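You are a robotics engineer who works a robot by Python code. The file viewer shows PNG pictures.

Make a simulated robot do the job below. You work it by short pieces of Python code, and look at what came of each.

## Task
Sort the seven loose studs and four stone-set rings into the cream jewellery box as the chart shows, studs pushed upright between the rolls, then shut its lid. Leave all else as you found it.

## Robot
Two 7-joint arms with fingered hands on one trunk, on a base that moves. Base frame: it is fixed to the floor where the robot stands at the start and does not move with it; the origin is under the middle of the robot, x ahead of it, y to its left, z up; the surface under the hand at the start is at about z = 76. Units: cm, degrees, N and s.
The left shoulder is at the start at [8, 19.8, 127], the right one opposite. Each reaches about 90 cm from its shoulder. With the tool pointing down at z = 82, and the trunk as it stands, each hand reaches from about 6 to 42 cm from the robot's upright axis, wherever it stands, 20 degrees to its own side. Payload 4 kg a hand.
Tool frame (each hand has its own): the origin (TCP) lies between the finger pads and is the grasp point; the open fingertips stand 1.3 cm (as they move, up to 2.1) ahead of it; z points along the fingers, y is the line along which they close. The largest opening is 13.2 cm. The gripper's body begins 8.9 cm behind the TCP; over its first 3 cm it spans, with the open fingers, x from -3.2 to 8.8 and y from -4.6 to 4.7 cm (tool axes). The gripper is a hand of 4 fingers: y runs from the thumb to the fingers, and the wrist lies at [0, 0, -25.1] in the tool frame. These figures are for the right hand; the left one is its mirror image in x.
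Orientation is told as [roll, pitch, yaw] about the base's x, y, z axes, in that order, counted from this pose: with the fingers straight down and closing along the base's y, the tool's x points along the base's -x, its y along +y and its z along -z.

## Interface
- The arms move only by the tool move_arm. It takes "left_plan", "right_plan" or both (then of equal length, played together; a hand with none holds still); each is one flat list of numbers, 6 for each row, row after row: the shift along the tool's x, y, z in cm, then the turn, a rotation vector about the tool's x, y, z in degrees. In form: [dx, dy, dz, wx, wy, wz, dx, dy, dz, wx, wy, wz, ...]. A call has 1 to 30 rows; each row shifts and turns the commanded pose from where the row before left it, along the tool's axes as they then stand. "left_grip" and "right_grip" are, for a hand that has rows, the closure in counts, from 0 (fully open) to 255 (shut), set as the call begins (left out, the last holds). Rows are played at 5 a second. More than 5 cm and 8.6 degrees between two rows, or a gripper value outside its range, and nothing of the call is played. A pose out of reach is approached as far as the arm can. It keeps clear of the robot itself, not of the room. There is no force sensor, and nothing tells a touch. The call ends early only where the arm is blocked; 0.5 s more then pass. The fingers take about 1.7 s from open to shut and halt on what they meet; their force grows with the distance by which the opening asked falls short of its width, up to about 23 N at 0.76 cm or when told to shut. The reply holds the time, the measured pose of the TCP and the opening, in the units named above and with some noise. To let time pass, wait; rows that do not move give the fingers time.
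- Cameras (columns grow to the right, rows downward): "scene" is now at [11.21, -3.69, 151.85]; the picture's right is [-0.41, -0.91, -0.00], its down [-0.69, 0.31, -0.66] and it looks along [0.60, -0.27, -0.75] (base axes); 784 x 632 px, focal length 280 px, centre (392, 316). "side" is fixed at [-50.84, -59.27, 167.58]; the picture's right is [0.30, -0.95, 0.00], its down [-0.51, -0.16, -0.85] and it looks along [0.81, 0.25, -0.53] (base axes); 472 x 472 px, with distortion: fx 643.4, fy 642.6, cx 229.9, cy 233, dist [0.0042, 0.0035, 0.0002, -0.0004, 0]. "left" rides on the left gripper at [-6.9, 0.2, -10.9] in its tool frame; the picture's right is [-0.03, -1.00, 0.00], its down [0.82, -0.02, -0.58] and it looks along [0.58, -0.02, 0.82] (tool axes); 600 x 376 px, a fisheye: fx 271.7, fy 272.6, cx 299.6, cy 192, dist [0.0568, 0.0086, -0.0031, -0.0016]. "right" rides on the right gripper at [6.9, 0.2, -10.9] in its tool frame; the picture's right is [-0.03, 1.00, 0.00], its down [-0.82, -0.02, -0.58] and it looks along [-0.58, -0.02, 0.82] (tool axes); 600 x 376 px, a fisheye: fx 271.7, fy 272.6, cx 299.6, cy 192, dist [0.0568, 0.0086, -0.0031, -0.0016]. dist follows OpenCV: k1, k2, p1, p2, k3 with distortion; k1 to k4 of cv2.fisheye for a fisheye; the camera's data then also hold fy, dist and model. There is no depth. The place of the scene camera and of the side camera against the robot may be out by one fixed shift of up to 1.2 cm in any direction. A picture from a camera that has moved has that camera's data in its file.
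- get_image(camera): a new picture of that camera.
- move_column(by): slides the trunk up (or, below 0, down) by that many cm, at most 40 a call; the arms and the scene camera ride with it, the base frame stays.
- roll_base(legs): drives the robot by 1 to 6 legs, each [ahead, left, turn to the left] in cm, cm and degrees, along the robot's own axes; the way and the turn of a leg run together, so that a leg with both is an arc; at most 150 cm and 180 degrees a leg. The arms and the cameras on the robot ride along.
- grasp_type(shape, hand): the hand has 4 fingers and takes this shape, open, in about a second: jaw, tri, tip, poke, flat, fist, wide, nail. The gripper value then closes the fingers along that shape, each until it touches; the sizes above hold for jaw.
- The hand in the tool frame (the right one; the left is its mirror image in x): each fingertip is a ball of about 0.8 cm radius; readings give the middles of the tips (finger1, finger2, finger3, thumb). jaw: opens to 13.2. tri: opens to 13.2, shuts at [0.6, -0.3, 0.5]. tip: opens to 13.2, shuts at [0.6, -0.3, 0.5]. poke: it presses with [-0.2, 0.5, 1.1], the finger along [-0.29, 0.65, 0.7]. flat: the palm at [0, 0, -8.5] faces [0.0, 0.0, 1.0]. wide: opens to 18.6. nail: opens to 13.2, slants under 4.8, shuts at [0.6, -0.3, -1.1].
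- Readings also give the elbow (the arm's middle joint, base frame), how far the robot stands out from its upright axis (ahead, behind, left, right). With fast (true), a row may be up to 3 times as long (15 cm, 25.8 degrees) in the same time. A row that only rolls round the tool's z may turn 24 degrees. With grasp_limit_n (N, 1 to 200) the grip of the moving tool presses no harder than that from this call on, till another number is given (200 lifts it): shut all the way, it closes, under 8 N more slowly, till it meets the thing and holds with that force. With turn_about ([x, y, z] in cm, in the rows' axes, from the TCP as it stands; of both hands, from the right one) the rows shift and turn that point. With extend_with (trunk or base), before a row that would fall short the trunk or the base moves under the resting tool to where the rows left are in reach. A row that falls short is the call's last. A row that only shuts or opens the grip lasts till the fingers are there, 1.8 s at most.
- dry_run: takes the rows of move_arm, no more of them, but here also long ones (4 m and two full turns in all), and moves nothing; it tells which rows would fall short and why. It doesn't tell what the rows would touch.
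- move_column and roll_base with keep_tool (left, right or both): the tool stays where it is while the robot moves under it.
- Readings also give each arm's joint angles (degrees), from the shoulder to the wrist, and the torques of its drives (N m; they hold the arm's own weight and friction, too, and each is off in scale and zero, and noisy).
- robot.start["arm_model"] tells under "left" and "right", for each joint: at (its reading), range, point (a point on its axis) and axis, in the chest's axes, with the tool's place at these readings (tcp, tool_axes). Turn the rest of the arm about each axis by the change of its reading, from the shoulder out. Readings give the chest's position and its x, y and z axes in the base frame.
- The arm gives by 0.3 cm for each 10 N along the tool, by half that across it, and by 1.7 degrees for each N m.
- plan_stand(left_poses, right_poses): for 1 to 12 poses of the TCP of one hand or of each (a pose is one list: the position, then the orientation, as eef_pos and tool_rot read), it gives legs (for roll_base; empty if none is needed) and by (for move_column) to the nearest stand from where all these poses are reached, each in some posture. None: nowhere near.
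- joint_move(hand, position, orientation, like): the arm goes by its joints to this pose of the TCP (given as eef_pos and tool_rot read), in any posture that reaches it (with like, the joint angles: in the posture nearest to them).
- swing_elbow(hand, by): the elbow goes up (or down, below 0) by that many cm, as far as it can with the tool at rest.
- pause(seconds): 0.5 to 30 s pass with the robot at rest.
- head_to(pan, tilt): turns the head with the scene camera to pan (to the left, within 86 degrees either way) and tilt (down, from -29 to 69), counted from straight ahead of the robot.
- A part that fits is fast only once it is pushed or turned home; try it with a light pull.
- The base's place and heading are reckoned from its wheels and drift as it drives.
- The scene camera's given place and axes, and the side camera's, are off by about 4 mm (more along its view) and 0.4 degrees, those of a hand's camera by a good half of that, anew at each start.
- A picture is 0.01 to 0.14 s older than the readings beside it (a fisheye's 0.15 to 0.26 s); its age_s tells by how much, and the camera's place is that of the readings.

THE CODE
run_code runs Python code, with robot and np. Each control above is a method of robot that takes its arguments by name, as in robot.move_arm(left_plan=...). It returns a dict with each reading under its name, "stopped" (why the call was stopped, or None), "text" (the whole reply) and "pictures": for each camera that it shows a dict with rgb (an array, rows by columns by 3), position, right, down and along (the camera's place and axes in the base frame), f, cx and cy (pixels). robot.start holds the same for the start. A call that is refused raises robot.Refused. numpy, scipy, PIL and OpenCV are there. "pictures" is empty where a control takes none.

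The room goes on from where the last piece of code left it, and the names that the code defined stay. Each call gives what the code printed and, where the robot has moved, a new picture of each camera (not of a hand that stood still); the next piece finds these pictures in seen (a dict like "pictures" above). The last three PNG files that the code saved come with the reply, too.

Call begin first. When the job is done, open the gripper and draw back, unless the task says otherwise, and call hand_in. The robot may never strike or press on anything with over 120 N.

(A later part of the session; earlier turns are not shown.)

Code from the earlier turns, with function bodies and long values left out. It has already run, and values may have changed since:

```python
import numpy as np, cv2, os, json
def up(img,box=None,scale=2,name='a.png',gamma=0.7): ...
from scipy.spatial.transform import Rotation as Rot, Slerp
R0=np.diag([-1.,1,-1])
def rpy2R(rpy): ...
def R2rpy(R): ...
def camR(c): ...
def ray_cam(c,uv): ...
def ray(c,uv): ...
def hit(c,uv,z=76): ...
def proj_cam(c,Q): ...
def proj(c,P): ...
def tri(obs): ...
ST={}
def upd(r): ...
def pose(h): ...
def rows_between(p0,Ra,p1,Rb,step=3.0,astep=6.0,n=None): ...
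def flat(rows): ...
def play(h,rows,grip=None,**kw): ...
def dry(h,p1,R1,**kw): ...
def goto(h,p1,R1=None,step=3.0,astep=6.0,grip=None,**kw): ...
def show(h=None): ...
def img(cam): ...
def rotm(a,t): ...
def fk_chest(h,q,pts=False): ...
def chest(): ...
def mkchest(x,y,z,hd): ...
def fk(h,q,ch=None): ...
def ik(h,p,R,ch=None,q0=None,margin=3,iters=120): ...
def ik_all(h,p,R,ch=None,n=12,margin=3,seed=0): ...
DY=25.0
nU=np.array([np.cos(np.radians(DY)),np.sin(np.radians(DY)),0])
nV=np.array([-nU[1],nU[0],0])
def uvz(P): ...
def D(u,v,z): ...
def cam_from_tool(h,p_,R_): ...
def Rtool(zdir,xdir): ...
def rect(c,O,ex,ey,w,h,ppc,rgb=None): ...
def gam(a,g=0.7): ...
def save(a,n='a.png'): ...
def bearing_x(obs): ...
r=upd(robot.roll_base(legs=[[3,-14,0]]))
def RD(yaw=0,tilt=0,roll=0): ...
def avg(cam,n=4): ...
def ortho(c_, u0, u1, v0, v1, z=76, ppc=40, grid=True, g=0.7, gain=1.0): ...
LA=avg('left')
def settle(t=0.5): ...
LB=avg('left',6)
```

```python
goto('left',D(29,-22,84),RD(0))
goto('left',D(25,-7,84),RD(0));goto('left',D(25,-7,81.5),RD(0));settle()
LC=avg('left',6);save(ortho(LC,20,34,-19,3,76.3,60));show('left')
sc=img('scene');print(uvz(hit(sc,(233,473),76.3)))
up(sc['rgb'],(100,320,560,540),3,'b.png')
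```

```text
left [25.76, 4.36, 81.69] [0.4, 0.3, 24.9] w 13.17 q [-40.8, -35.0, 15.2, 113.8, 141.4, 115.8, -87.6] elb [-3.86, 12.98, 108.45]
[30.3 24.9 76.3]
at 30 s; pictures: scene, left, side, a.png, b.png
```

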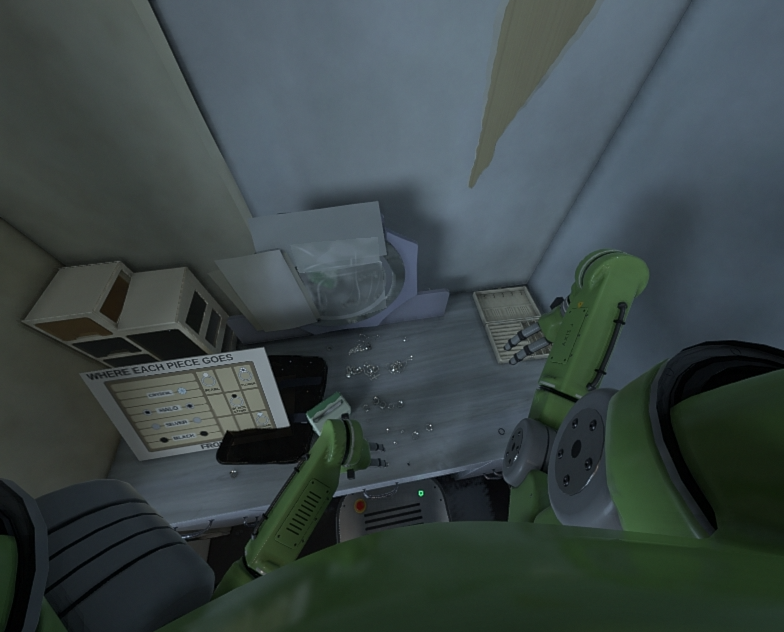

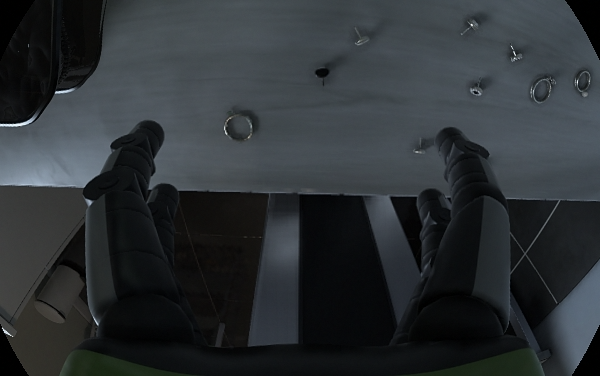

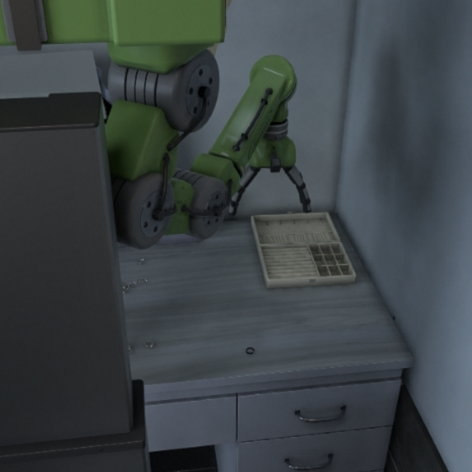

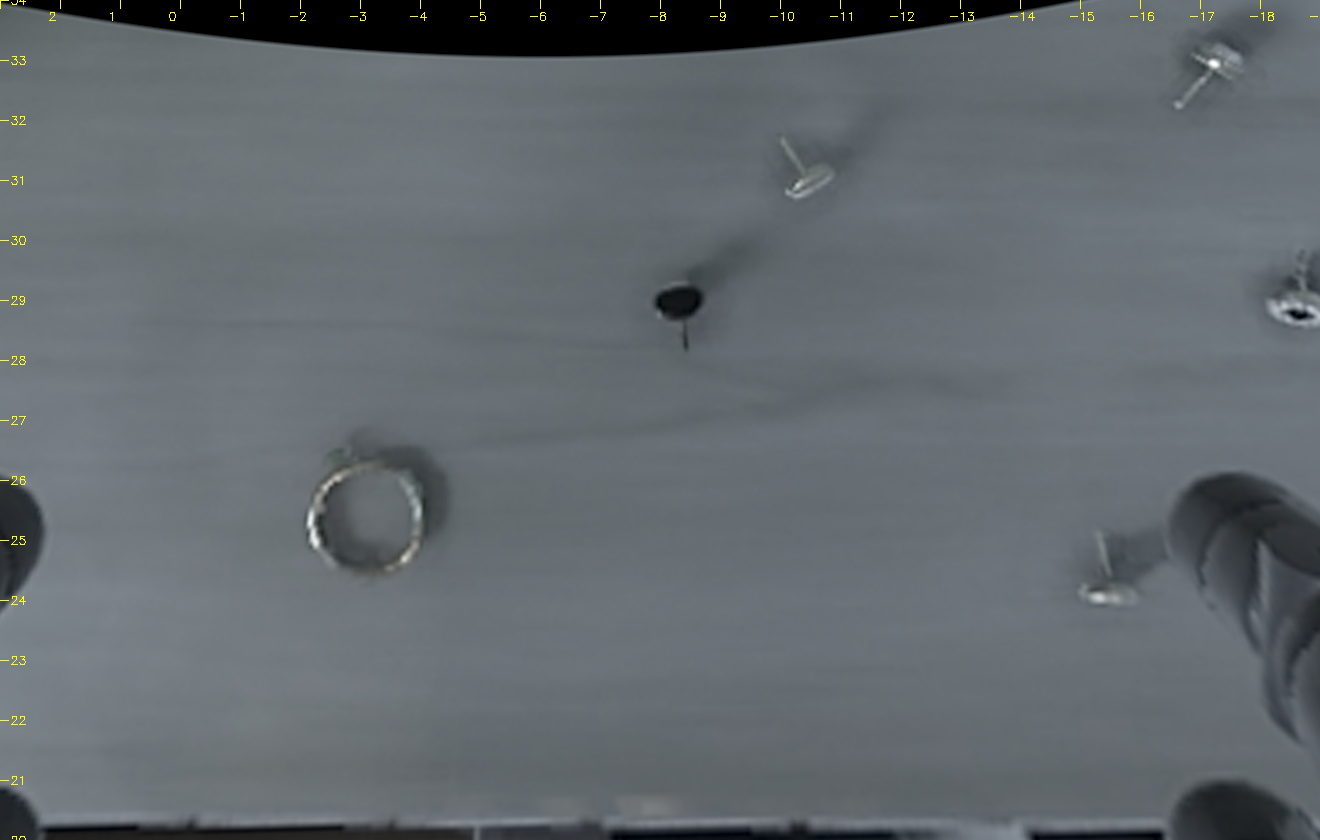

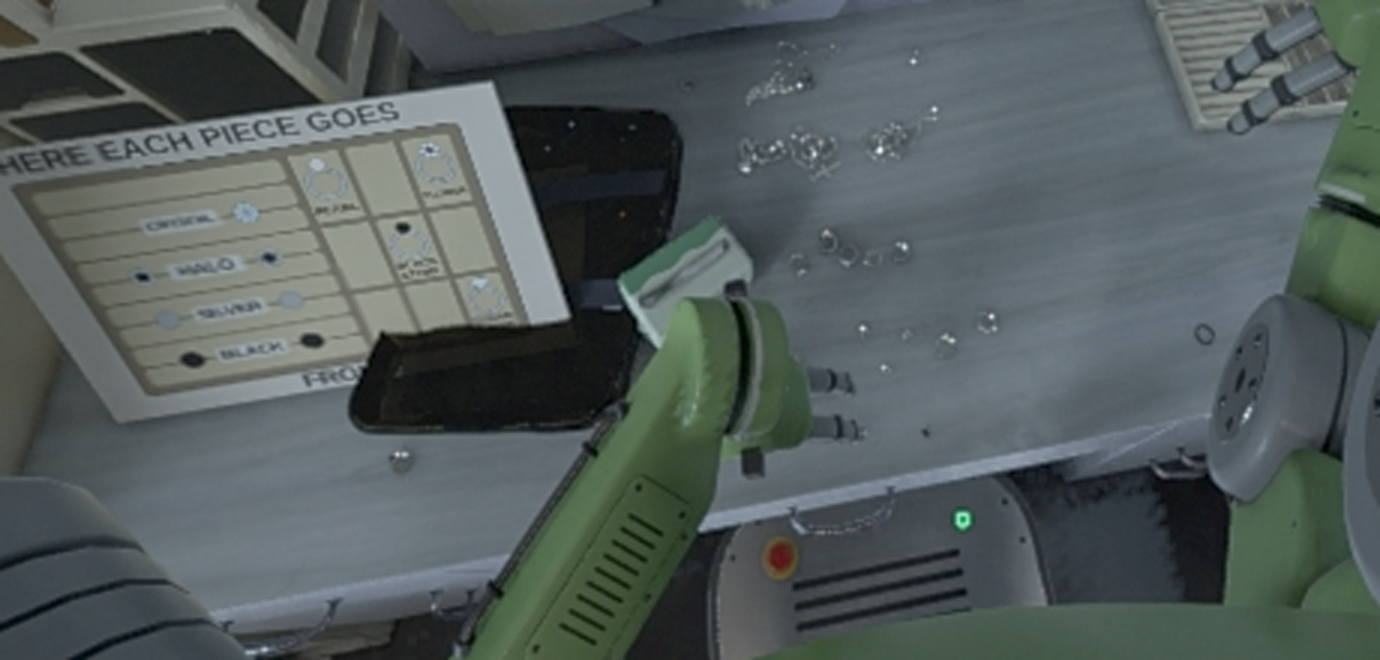

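```python
goto('left',D(26,-7,90),RD(0))
t=dry('left',D(28,24,90),RD(0));print(t)
if t.startswith('every'):
    goto('left',D(28,24,90),RD(0));settle()
    LD=avg('left',6);save(ortho(LD,20,40,10,38,76.3,45));show('left')
```

```text
left hand would fall short: row 2, 3, 4 (row 2: the arm would meet the robot's body; short by 1.8 cm and 0.0 degrees; another posture of the arm reaches the last pose; with extend_with the robot looks for a place from which the rows are in reach)
left fingertips at the last pose, as now bent (base frame): [[13.9, 41.2, 89.3], [10.7, 39.6, 89.3], [16.9, 26.2, 89.4], [20.2, 27.8, 89.4]]
at 31 s; pictures: scene, left, side
```

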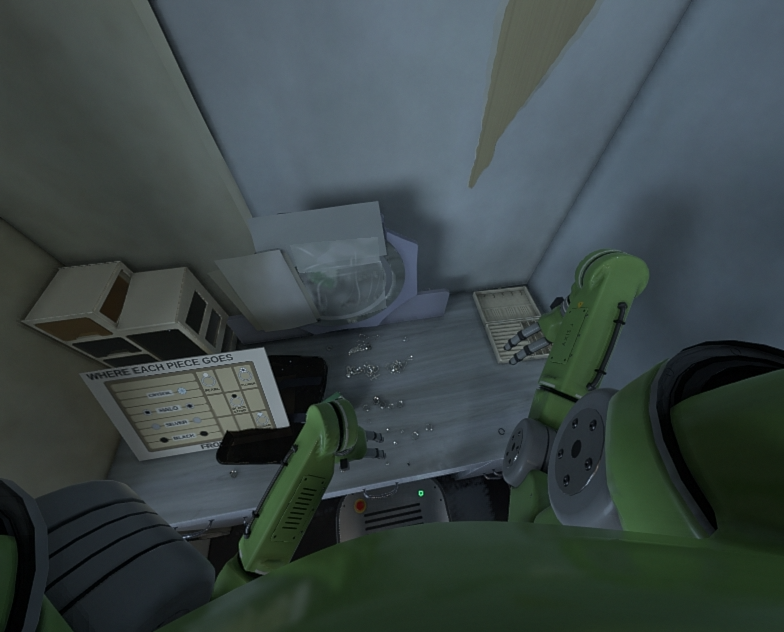

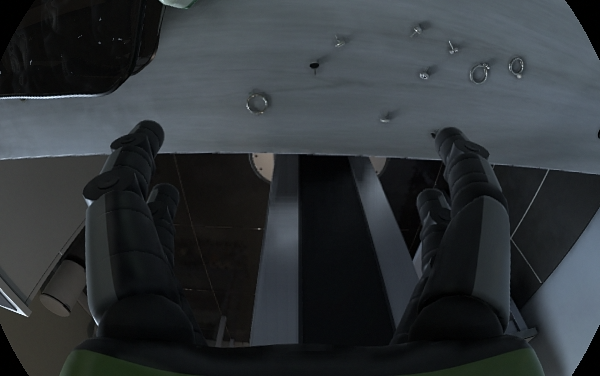

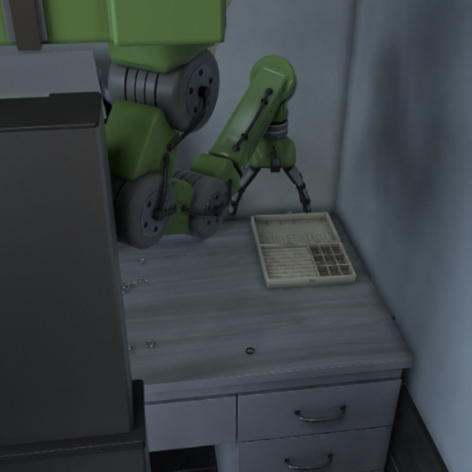

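```python
def path_rows(h,wps,step=3.0,astep=6.0):
    p0,Ra=pose(h);rows=[]
    for w in wps:
        p1=np.array(w[0],float);R1=Ra if w[1] is None else w[1]
        rows+=rows_between(p0,Ra,p1,R1,step,astep);p0,Ra=p1,R1
    return rows
def dryp(h,wps):
    rows=path_rows(h,wps,8,15)
    if len(rows)>30: rows=path_rows(h,wps,20,40)
    return robot.dry_run(**{h+'_plan':flat(rows)})['text'].split('\n')[0]
def path(h,wps,step=3.0,astep=6.0,check=True,**kw):
    if check:
        t=dryp(h,wps)
        if not t.startswith('every'):
            print('DRY:',t);raise RuntimeError('unreachable')
    return play(h,path_rows(h,wps,step,astep),**kw)
path('left',[(D(36,-2,92),RD(0)),(D(36,14,92),RD(0)),(D(28,24,90),RD(0))]);settle()
LD=avg('left',6);save(ortho(LD,20,40,10,38,76.3,45));show('left')
```

```text
DRY: left hand would fall short: row 5, 6 (row 5: the arm would meet the robot's body; short by 1.1 cm and 0.0 degrees; another posture of the arm reaches the last pose; with extend_with the robot looks for a place from which the rows are in reach)
Traceback (most recent call last):
  File "code18", line 18, in <module>
    path('left',[(D(36,-2,92),RD(0)),(D(36,14,92),RD(0)),(D(28,24,90),RD(0))]);settle()
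    ~~~~^^^^^^^^^^^^^^^^^^^^^^^^^^^^^^^^^^^^^^^^^^^^^^^^^^^^^^^^^^^^^^^^^^^^^^
  File "code18", line 16, in path
    print('DRY:',t);raise RuntimeError('unreachable')
                    ^^^^^^^^^^^^^^^^^^^^^^^^^^^^^^^^^
RuntimeError: unreachable
at 31 s; pictures: scene, side
```

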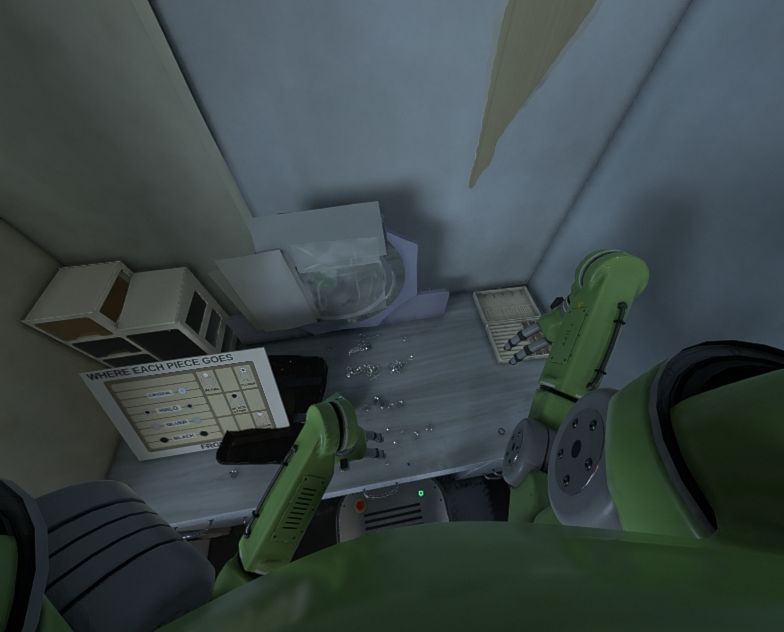

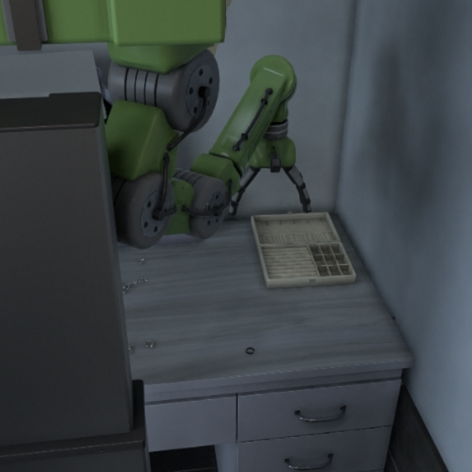

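```python
cands=[[(D(40,-2,92),RD(0)),(D(40,14,92),RD(0)),(D(33,27,89),RD(0))],
       [(D(42,-2,92),RD(0)),(D(39,14,92),RD(0,-10)),(D(30,25,89),RD(0,-15))],
       [(D(42,-2,92),RD(0)),(D(39,14,92),RD(0,-10)),(D(31,27,89),RD(30,-15))]]
for w in cands: print(dryp('left',w))
for w in cands:
    if dryp('left',w).startswith('every'):
        path('left',w);settle()
        LD=avg('left',6);save(ortho(LD,20,40,10,38,76.3,45));show('left');break
```

```text
left hand would fall short: row 6 (row 6: the arm would meet the robot's body; short by 3.7 cm and 0.0 degrees; another posture of the arm reaches the last pose; with extend_with the robot looks for a place from which the rows are in reach)
left hand would fall short: row 8 (row 8: the arm would meet the robot's body; short by 5.5 cm and 2.0 degrees; another posture of the arm reaches the last pose; with extend_with the robot looks for a place from which the rows are in reach)
every row is in reach
left [16.89, 37.7, 88.94] [-0.2, 14.8, 54.9] w 13.17 q [45.1, -22.8, 53.3, 67.0, 117.8, 145.9, -164.2] elb [9.46, 14.34, 113.14]
at 37 s; pictures: scene, left, side, a.png
```

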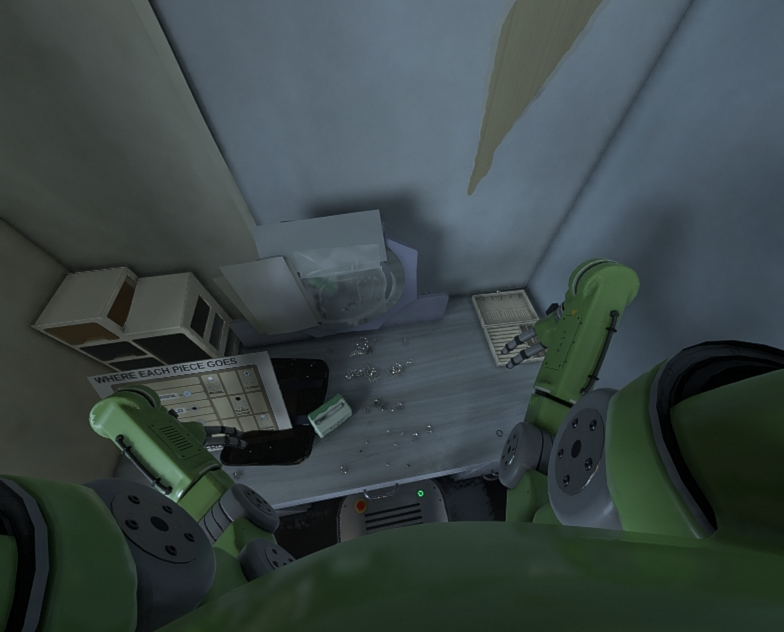

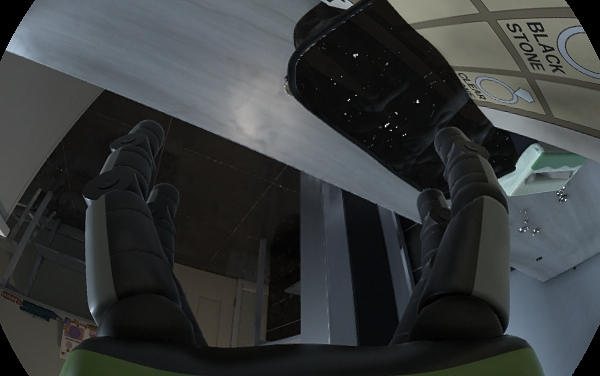

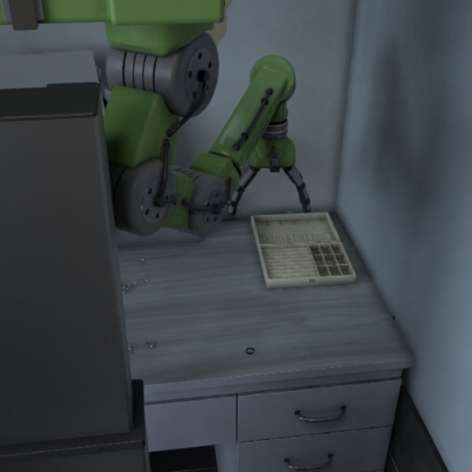

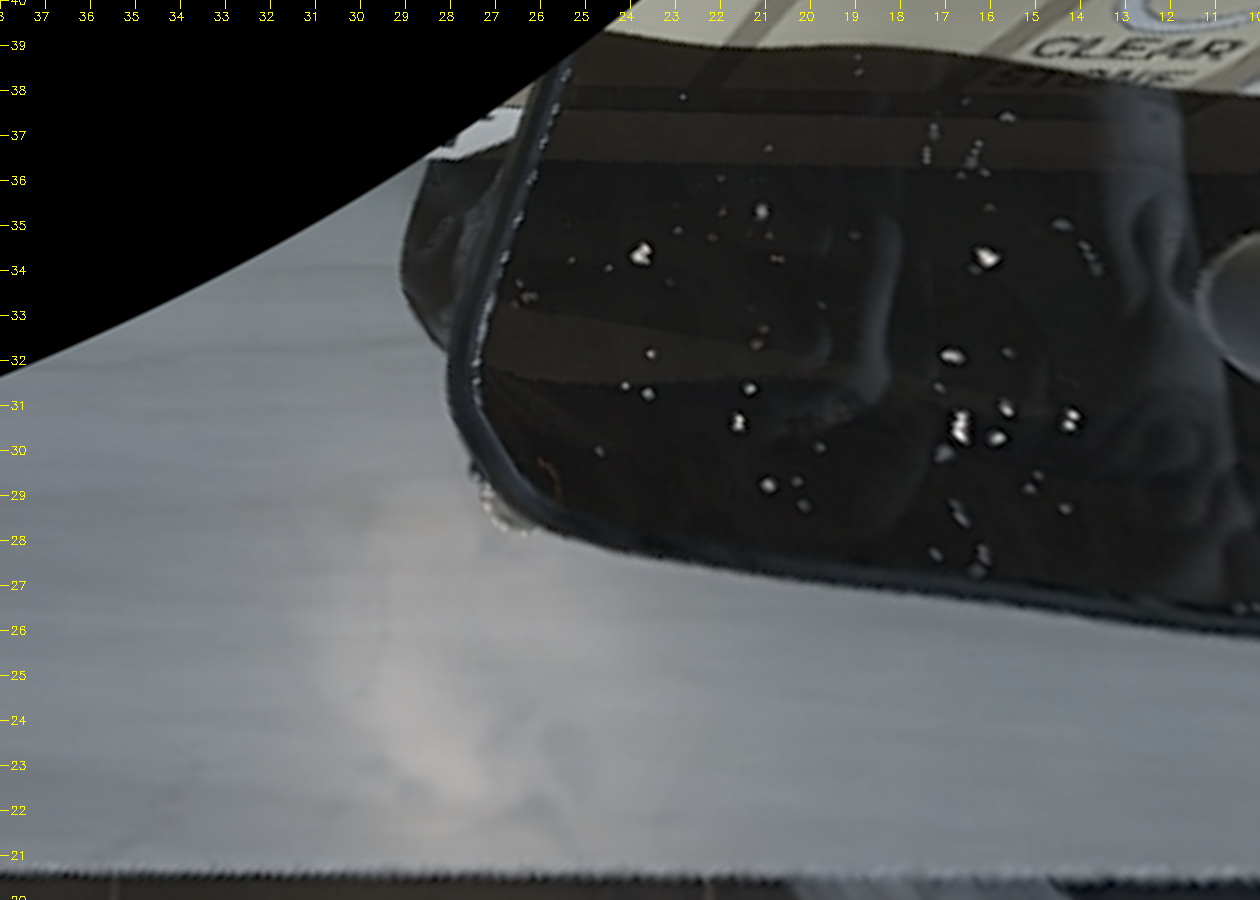

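```python
print(ST['chest position'],ST['right_eef_pos'])
cands=[[(D(24,33,88),RD(45,0))],[(D(24,33,88),RD(50,-10))],[(D(22,33,88),RD(60,-15))],[(D(22,36,88),RD(70,0))]]
for w in cands:
    t=dryp('left',w);print(t)
    if t.startswith('every'):
        path('left',w);settle()
        LD=avg('left',6);save(ortho(LD,24,35,19,33,76.3,70));show('left');break
```

```text
[8.92, -11.71, 141.11] [56.95, -33.78, 104.71]
every row is in reach
left [7.98, 39.96, 88.06] [-0.1, 0.2, 70.2] w 13.17 q [65.5, -28.5, 43.9, 85.2, 135.7, 125.7, -154.2] elb [7.7, 9.44, 111.25]
at 38 s; pictures: scene, left, side, a.png
```

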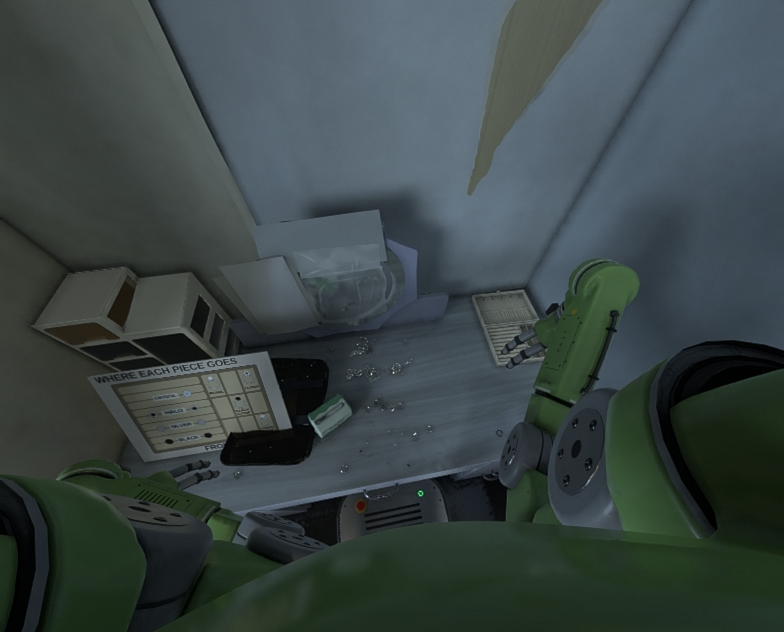

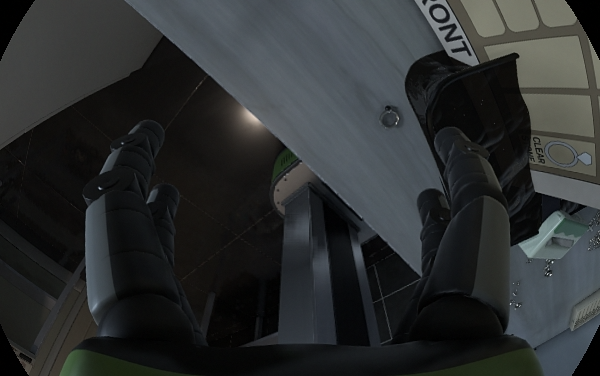

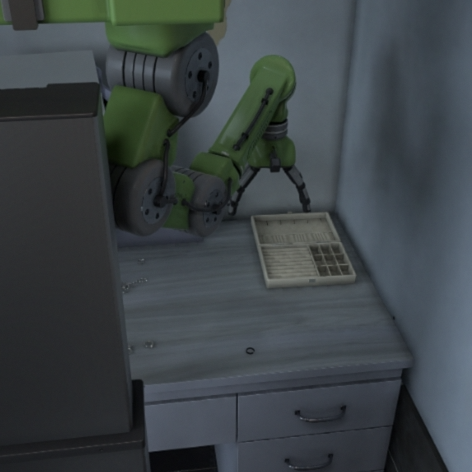

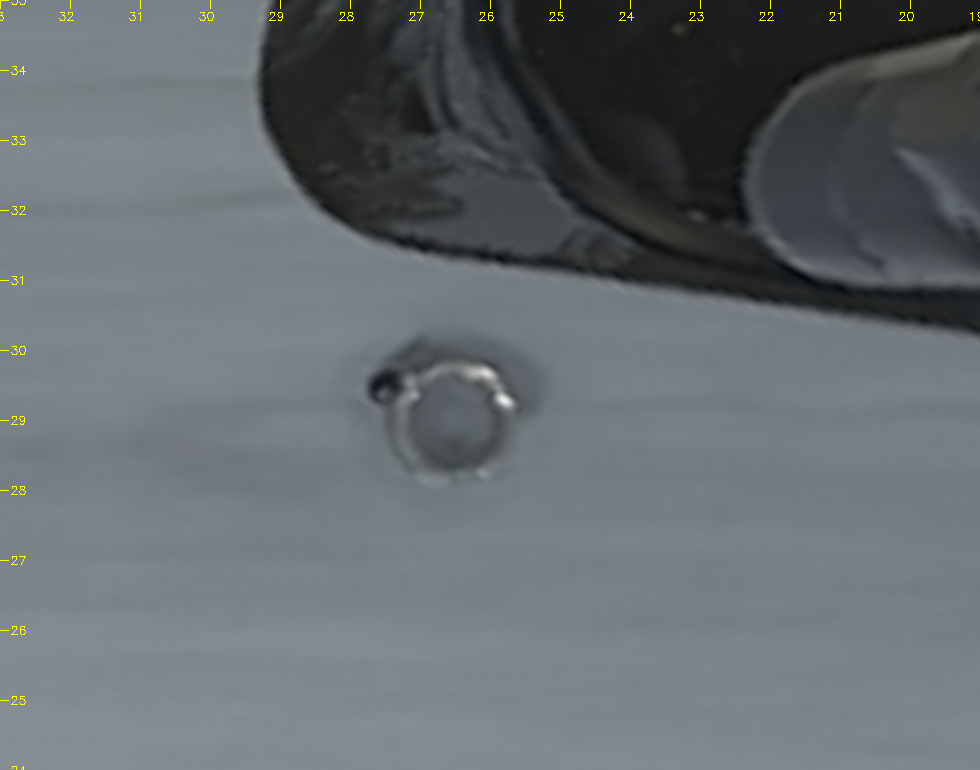

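```python
r=upd(robot.grasp_type(shape='nail',hand='left'));print(r['text'].split('left_joint angles')[0])
NP={}
for g in (120,160,180,200,215,230,245,255):
    r=play('left',[[0]*6],grip=g);settle()
    NP[g]=img('left')
    print(g,ST['left_width'],ST['left_fingertips'])
def crop(c_,box,s,g=0.6): return cv2.resize(gam(c_['rgb'][box[1]:box[3],box[0]:box[2]],g),None,fx=s,fy=s,interpolation=cv2.INTER_CUBIC)
save(np.vstack([np.hstack([crop(NP[g],(180,60,420,260),3) for g in gs]) for gs in ((160,200),(230,255))]))
```

```text
time_s: 39.3
left_eef_pos: [7.99, 39.96, 88.06]
left_tool_rot: [-0.1, 0.2, 70.2]
left_width: 13.17
left_shape: nail
left_fingertips: [[-1.81, 7.4, 0.5], [1.79, 7.35, 0.51], [1.83, -7.46, 0.51], [-1.77, -7.48, 0.46]]

120 7.01 [[-1.84, 4.25, 0.41], [1.83, 4.3, 0.31], [1.71, -4.41, 0.37], [-1.87, -4.24, 0.39]]
160 4.89 [[-1.86, 3.31, -1.02], [1.75, 3.36, -0.97], [1.84, -3.28, -1.0], [-1.87, -3.21, -0.99]]
180 3.93 [[-1.8, 2.7, -1.12], [1.79, 2.75, -1.16], [1.79, -2.88, -0.99], [-1.76, -2.63, -1.08]]
200 2.7 [[-1.88, 2.12, -1.12], [1.71, 2.15, -1.13], [1.81, -2.24, -1.08], [-1.87, -2.25, -1.05]]
215 1.95 [[-1.82, 1.79, -1.1], [1.8, 1.81, -1.15], [1.79, -1.83, -1.12], [-1.85, -1.76, -1.09]]
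230 1.26 [[-1.84, 1.43, -1.09], [1.79, 1.4, -1.1], [1.77, -1.46, -1.12], [-1.78, -1.45, -1.08]]
245 0.47 [[-1.83, 1.06, -1.2], [1.78, 1.02, -1.1], [1.85, -1.0, -1.17], [-1.82, -1.06, -1.07]]
255 0.0 [[-1.78, 0.5, -1.2], [1.75, 0.51, -1.25], [1.85, -0.5, -1.18], [-1.86, -0.51, -1.2]]
at 53 s; pictures: scene, left, side, a.png
```

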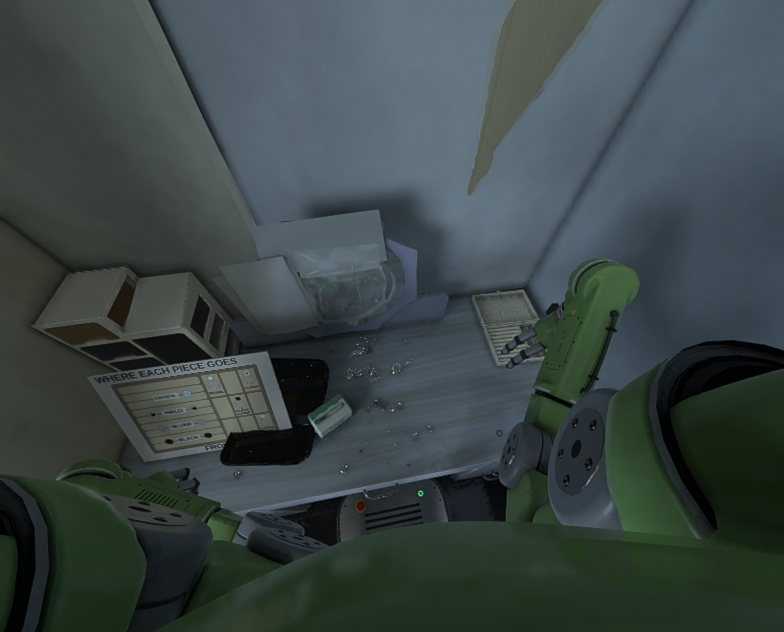

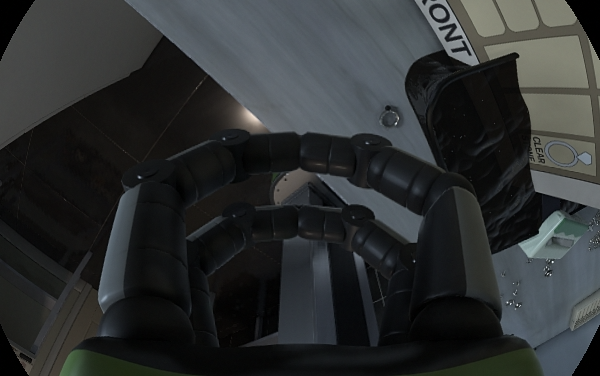

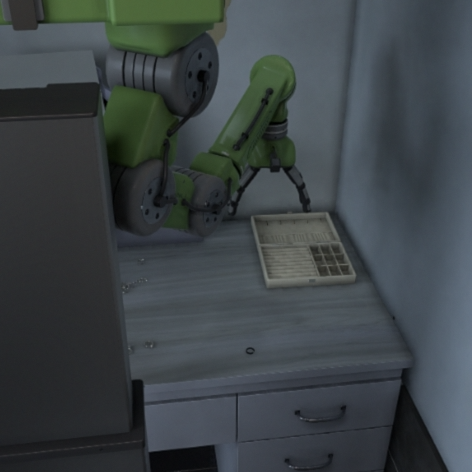

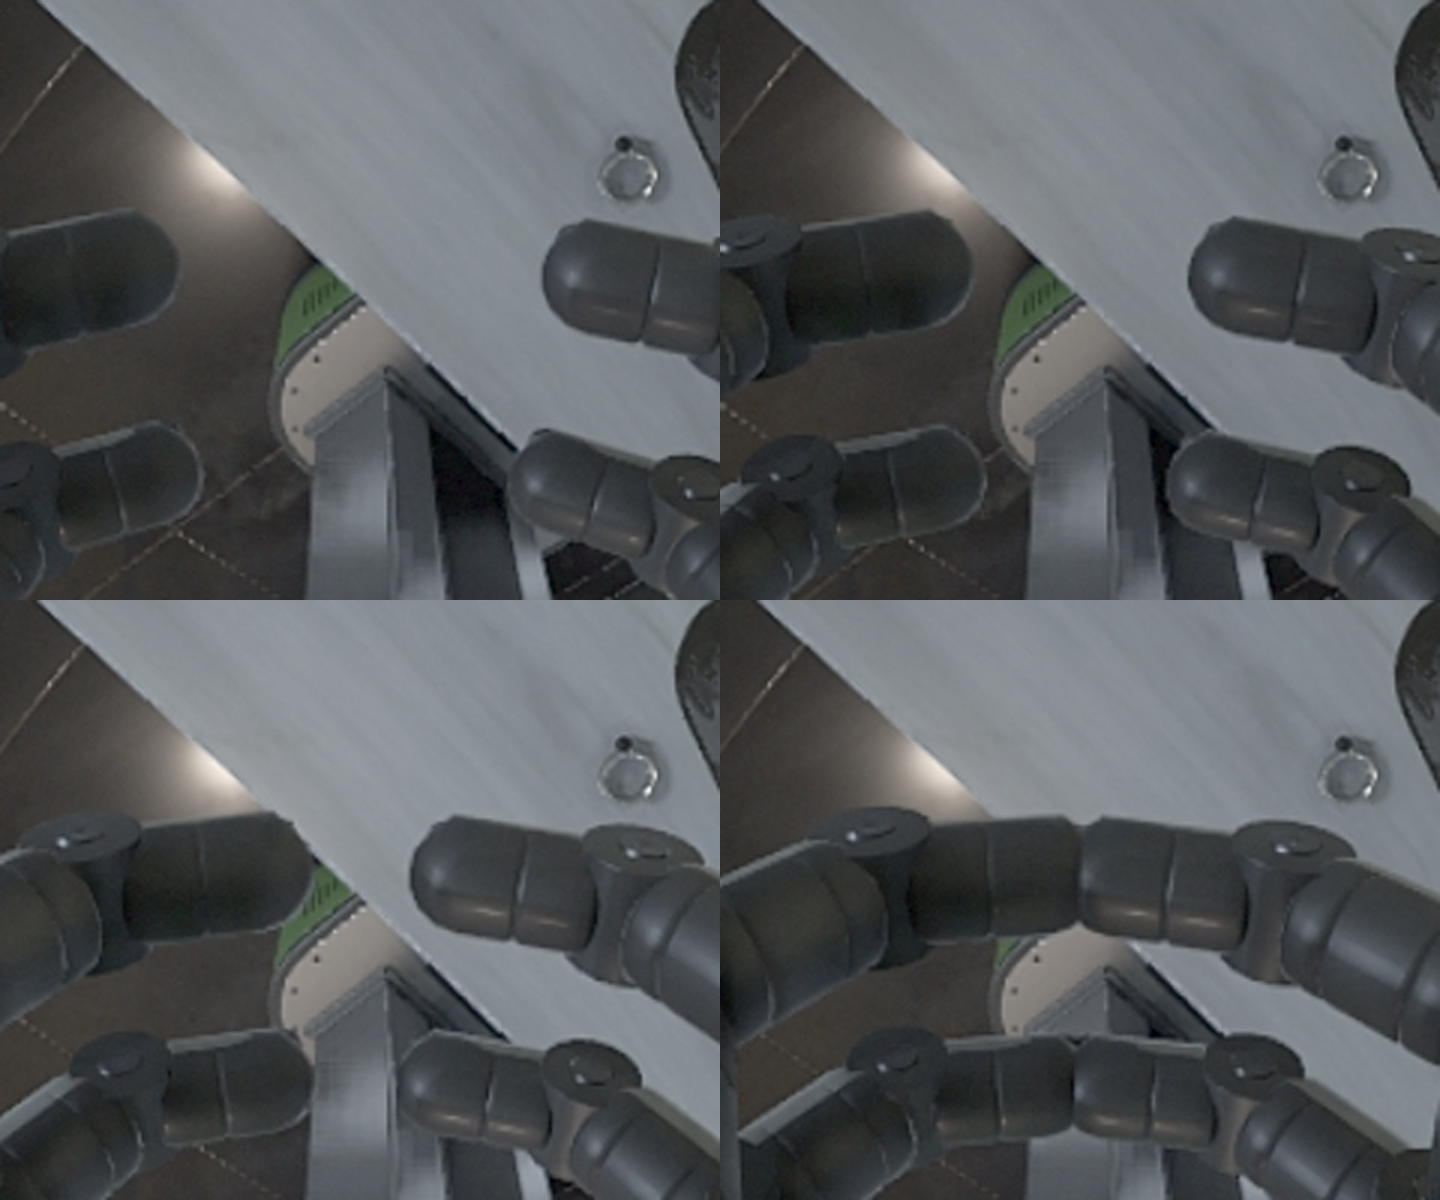

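```python
path('right',[(D(48,-66,92),RD(0))]);settle()
B1=avg('right',4)
path('right',[(D(52,-66,85),RD(0,10))]);settle()
B2=avg('right',6)
show('right');print(ST['chest position'])
save(ortho(B2,44,66,-83,-55,78.3,48,g=0.9))
```

```text
right [75.04, -37.73, 85.15] [0.0, -10.1, 25.3] w 13.17 q [40.5, 13.1, 29.3, 48.4, 155.9, 100.1, 17.7] elb [41.61, -31.27, 112.77]
[8.93, -11.87, 139.5]
at 58 s; pictures: scene, right, side, a.png
```

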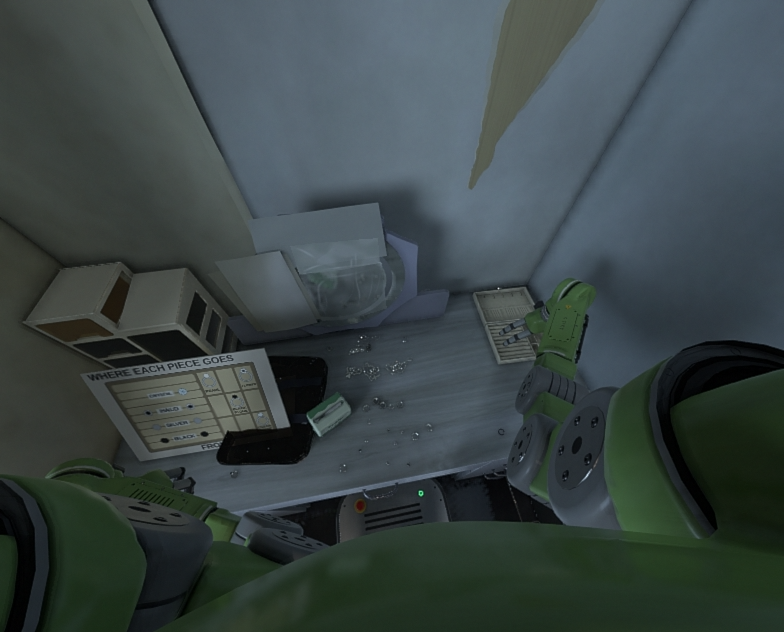

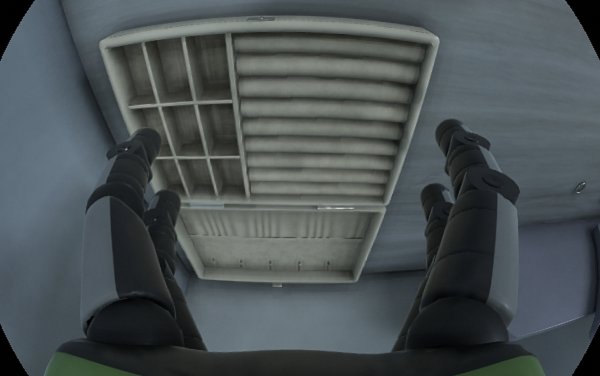

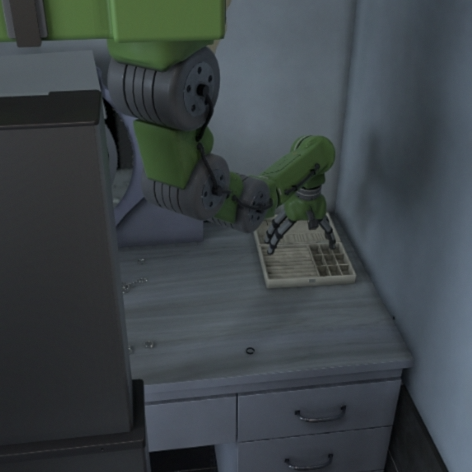

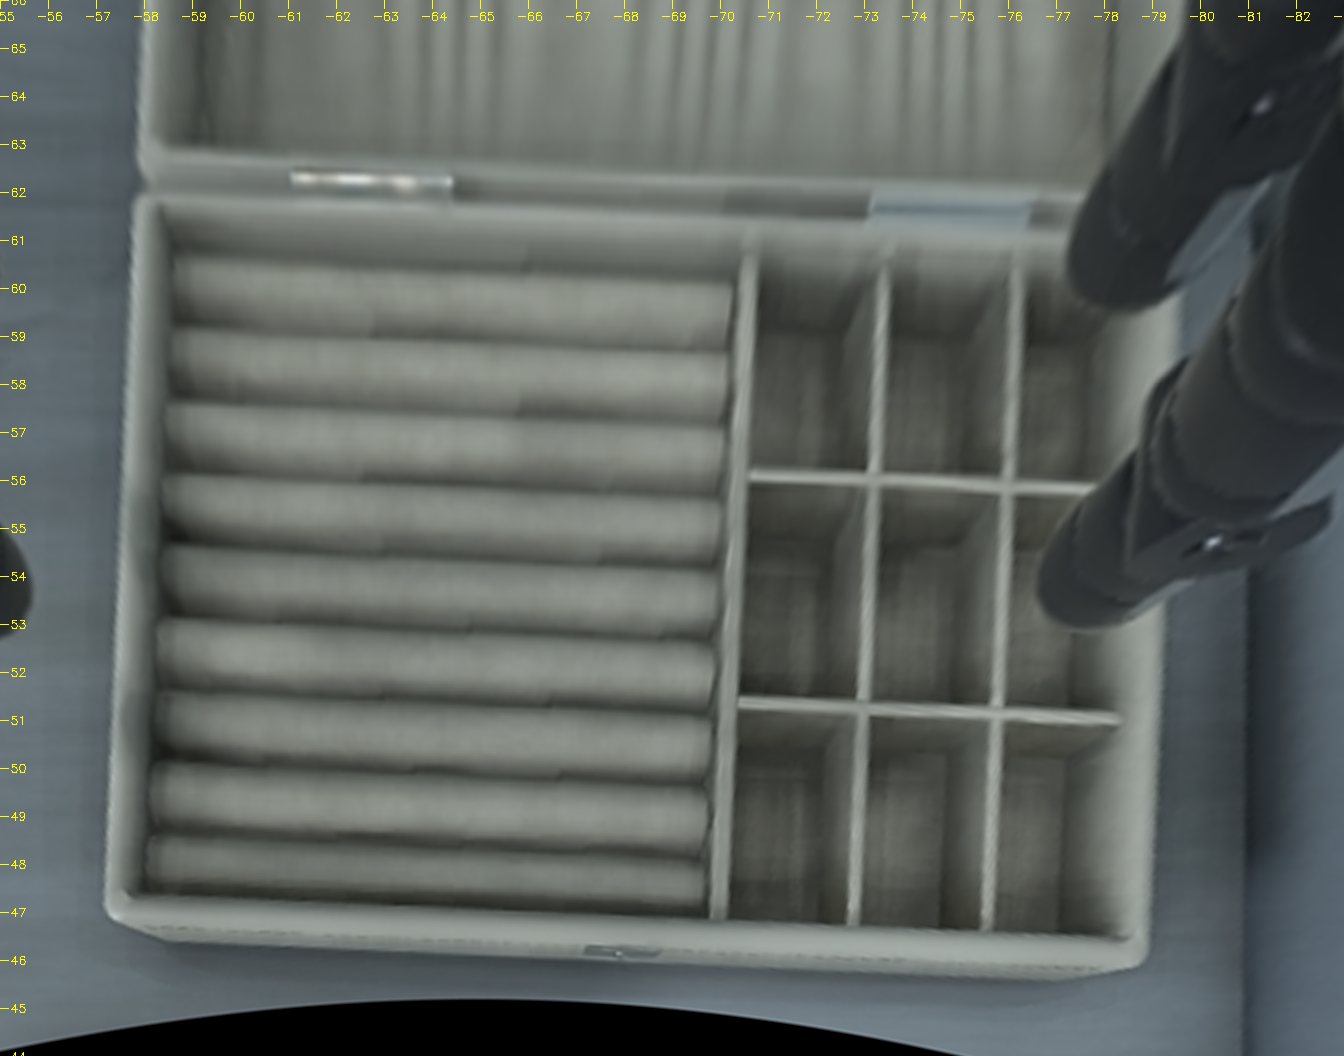

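```python
def snap(h,n=4):
    settle();c_=avg(h,n)
    ps=[pose(h)]
    c_['tp'],c_['tR']=ps[0]
    return c_
BV=[snap('right')]
for P,R_ in [(D(58,-66,86),RD(0,25)),(D(53,-66,85),RD(-45,15)),(D(54,-66,83),RD(-90,30)),(D(54,-66,87),RD(-90,5))]:
    t=dryp('right',[(P,R_)]);print(t)
    if t.startswith('every'):
        path('right',[(P,R_)]);BV.append(snap('right'));show('right')
save(np.vstack([crop(c_,(0,0,600,300),2.3,0.9) for c_ in BV[-2:]]))
```

```text
right hand would fall short: row 1 (row 1: joint 5 at its end (1 is at the shoulder); short by 2.0 cm and 5.0 degrees; another posture of the arm reaches the last pose; with extend_with the robot looks for a place from which the rows are in reach)
every row is in reach
right [75.98, -37.62, 84.97] [0.1, -14.7, -19.9] w 13.17 q [35.9, 9.8, 26.6, 56.3, 149.9, 93.4, 70.8] elb [39.8, -29.57, 111.61]
every row is in reach
right [76.91, -36.9, 83.0] [-0.1, -30.3, -65.1] w 13.17 q [23.4, 16.9, 16.0, 51.8, 125.5, 87.7, 136.3] elb [41.17, -25.98, 111.17]
every row is in reach
right [76.85, -37.0, 87.04] [0.1, -5.0, -65.2] w 13.17 q [34.1, 24.4, 21.2, 45.9, 141.6, 107.5, 111.2] elb [45.47, -30.11, 115.42]
at 65 s; pictures: scene, right, side, a.png
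```

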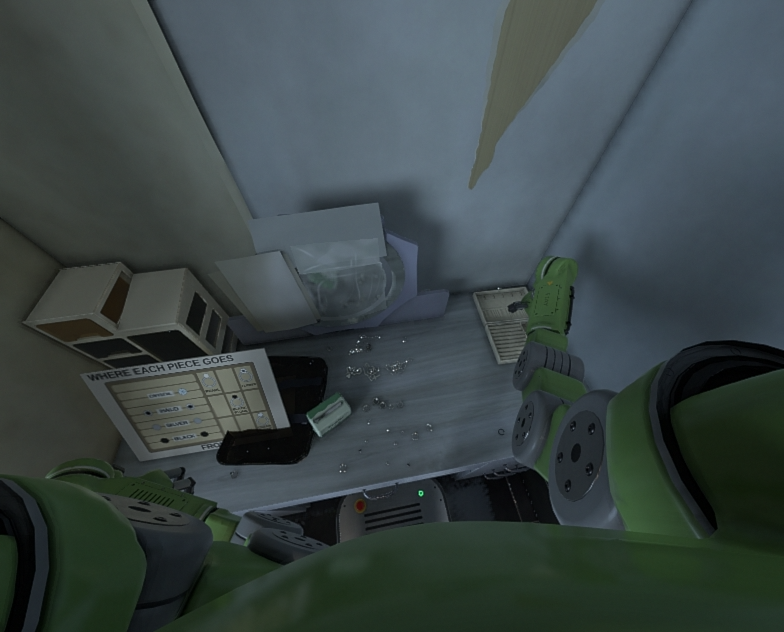

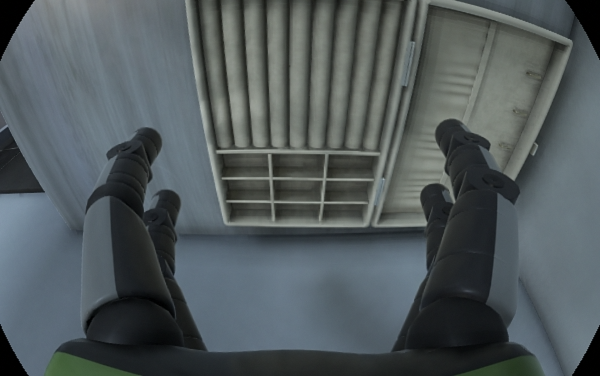

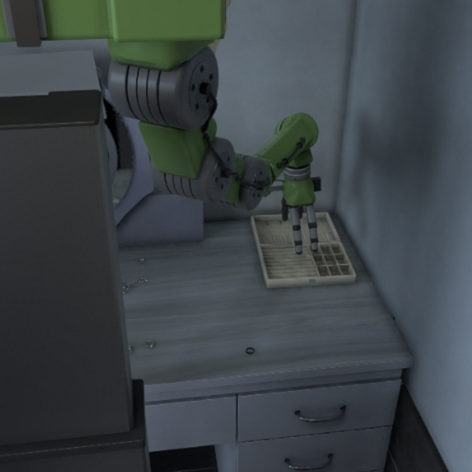

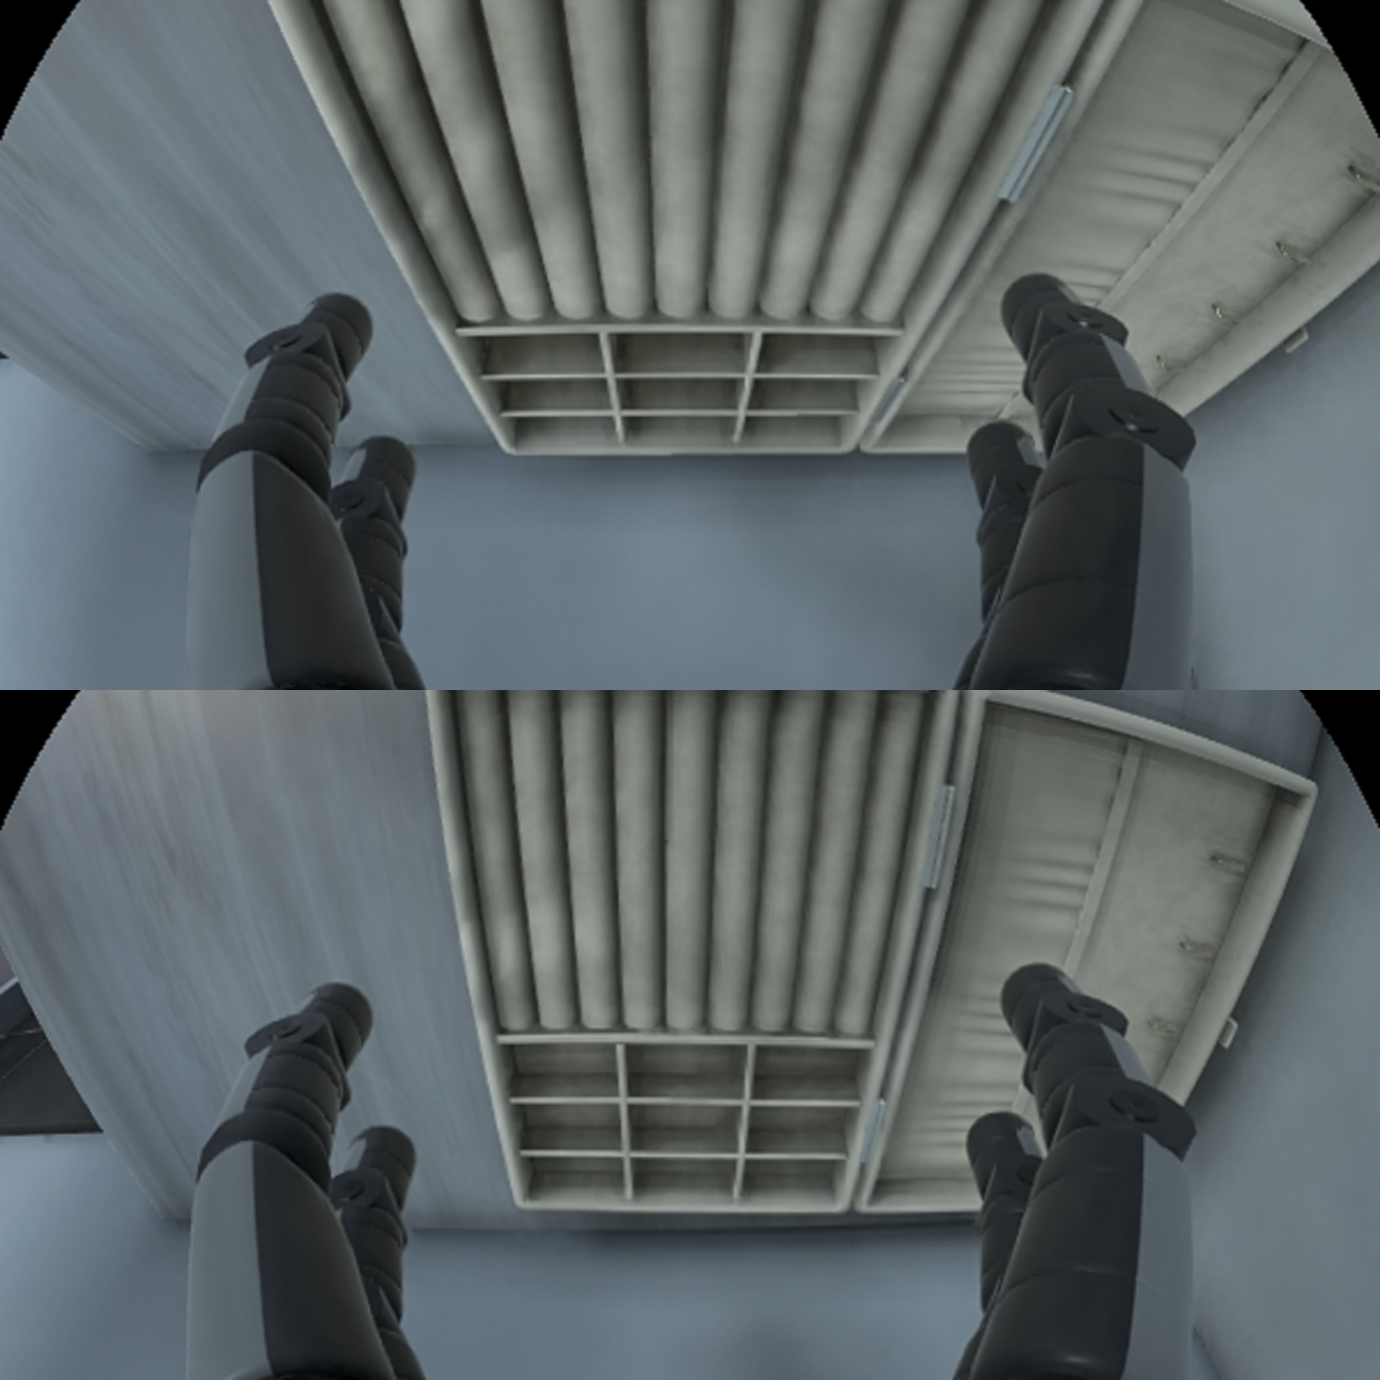

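```python
for P,R_ in [(D(54,-70,85),RD(-90,-10)),(D(52,-70,84),RD(-45,0)),(D(54,-70,84),RD(0,10)),(D(50,-68,90),RD(20,10)),(D(52,-62,84),RD(-20,15,-10))]:
    t=dryp('right',[(P,R_)]);print(t[:90])
    if t.startswith('every'):
        path('right',[(P,R_)]);BV.append(snap('right'))
tiles=[ortho(c_,48,60,-80,-68,78.5,30,g=0.9) for c_ in BV]
while len(tiles)%3: tiles.append(tiles[0]*0)
save(np.vstack([np.hstack(tiles[i:i+3]) for i in range(0,len(tiles),3)]))
```

```text
right hand would fall short: row 2 (row 2: the arm is stretched; short by 0.6 cm and 2.0 d
every row is in reach
every row is in reach
every row is in reach
every row is in reach
at 74 s; pictures: scene, right, side, a.png
```

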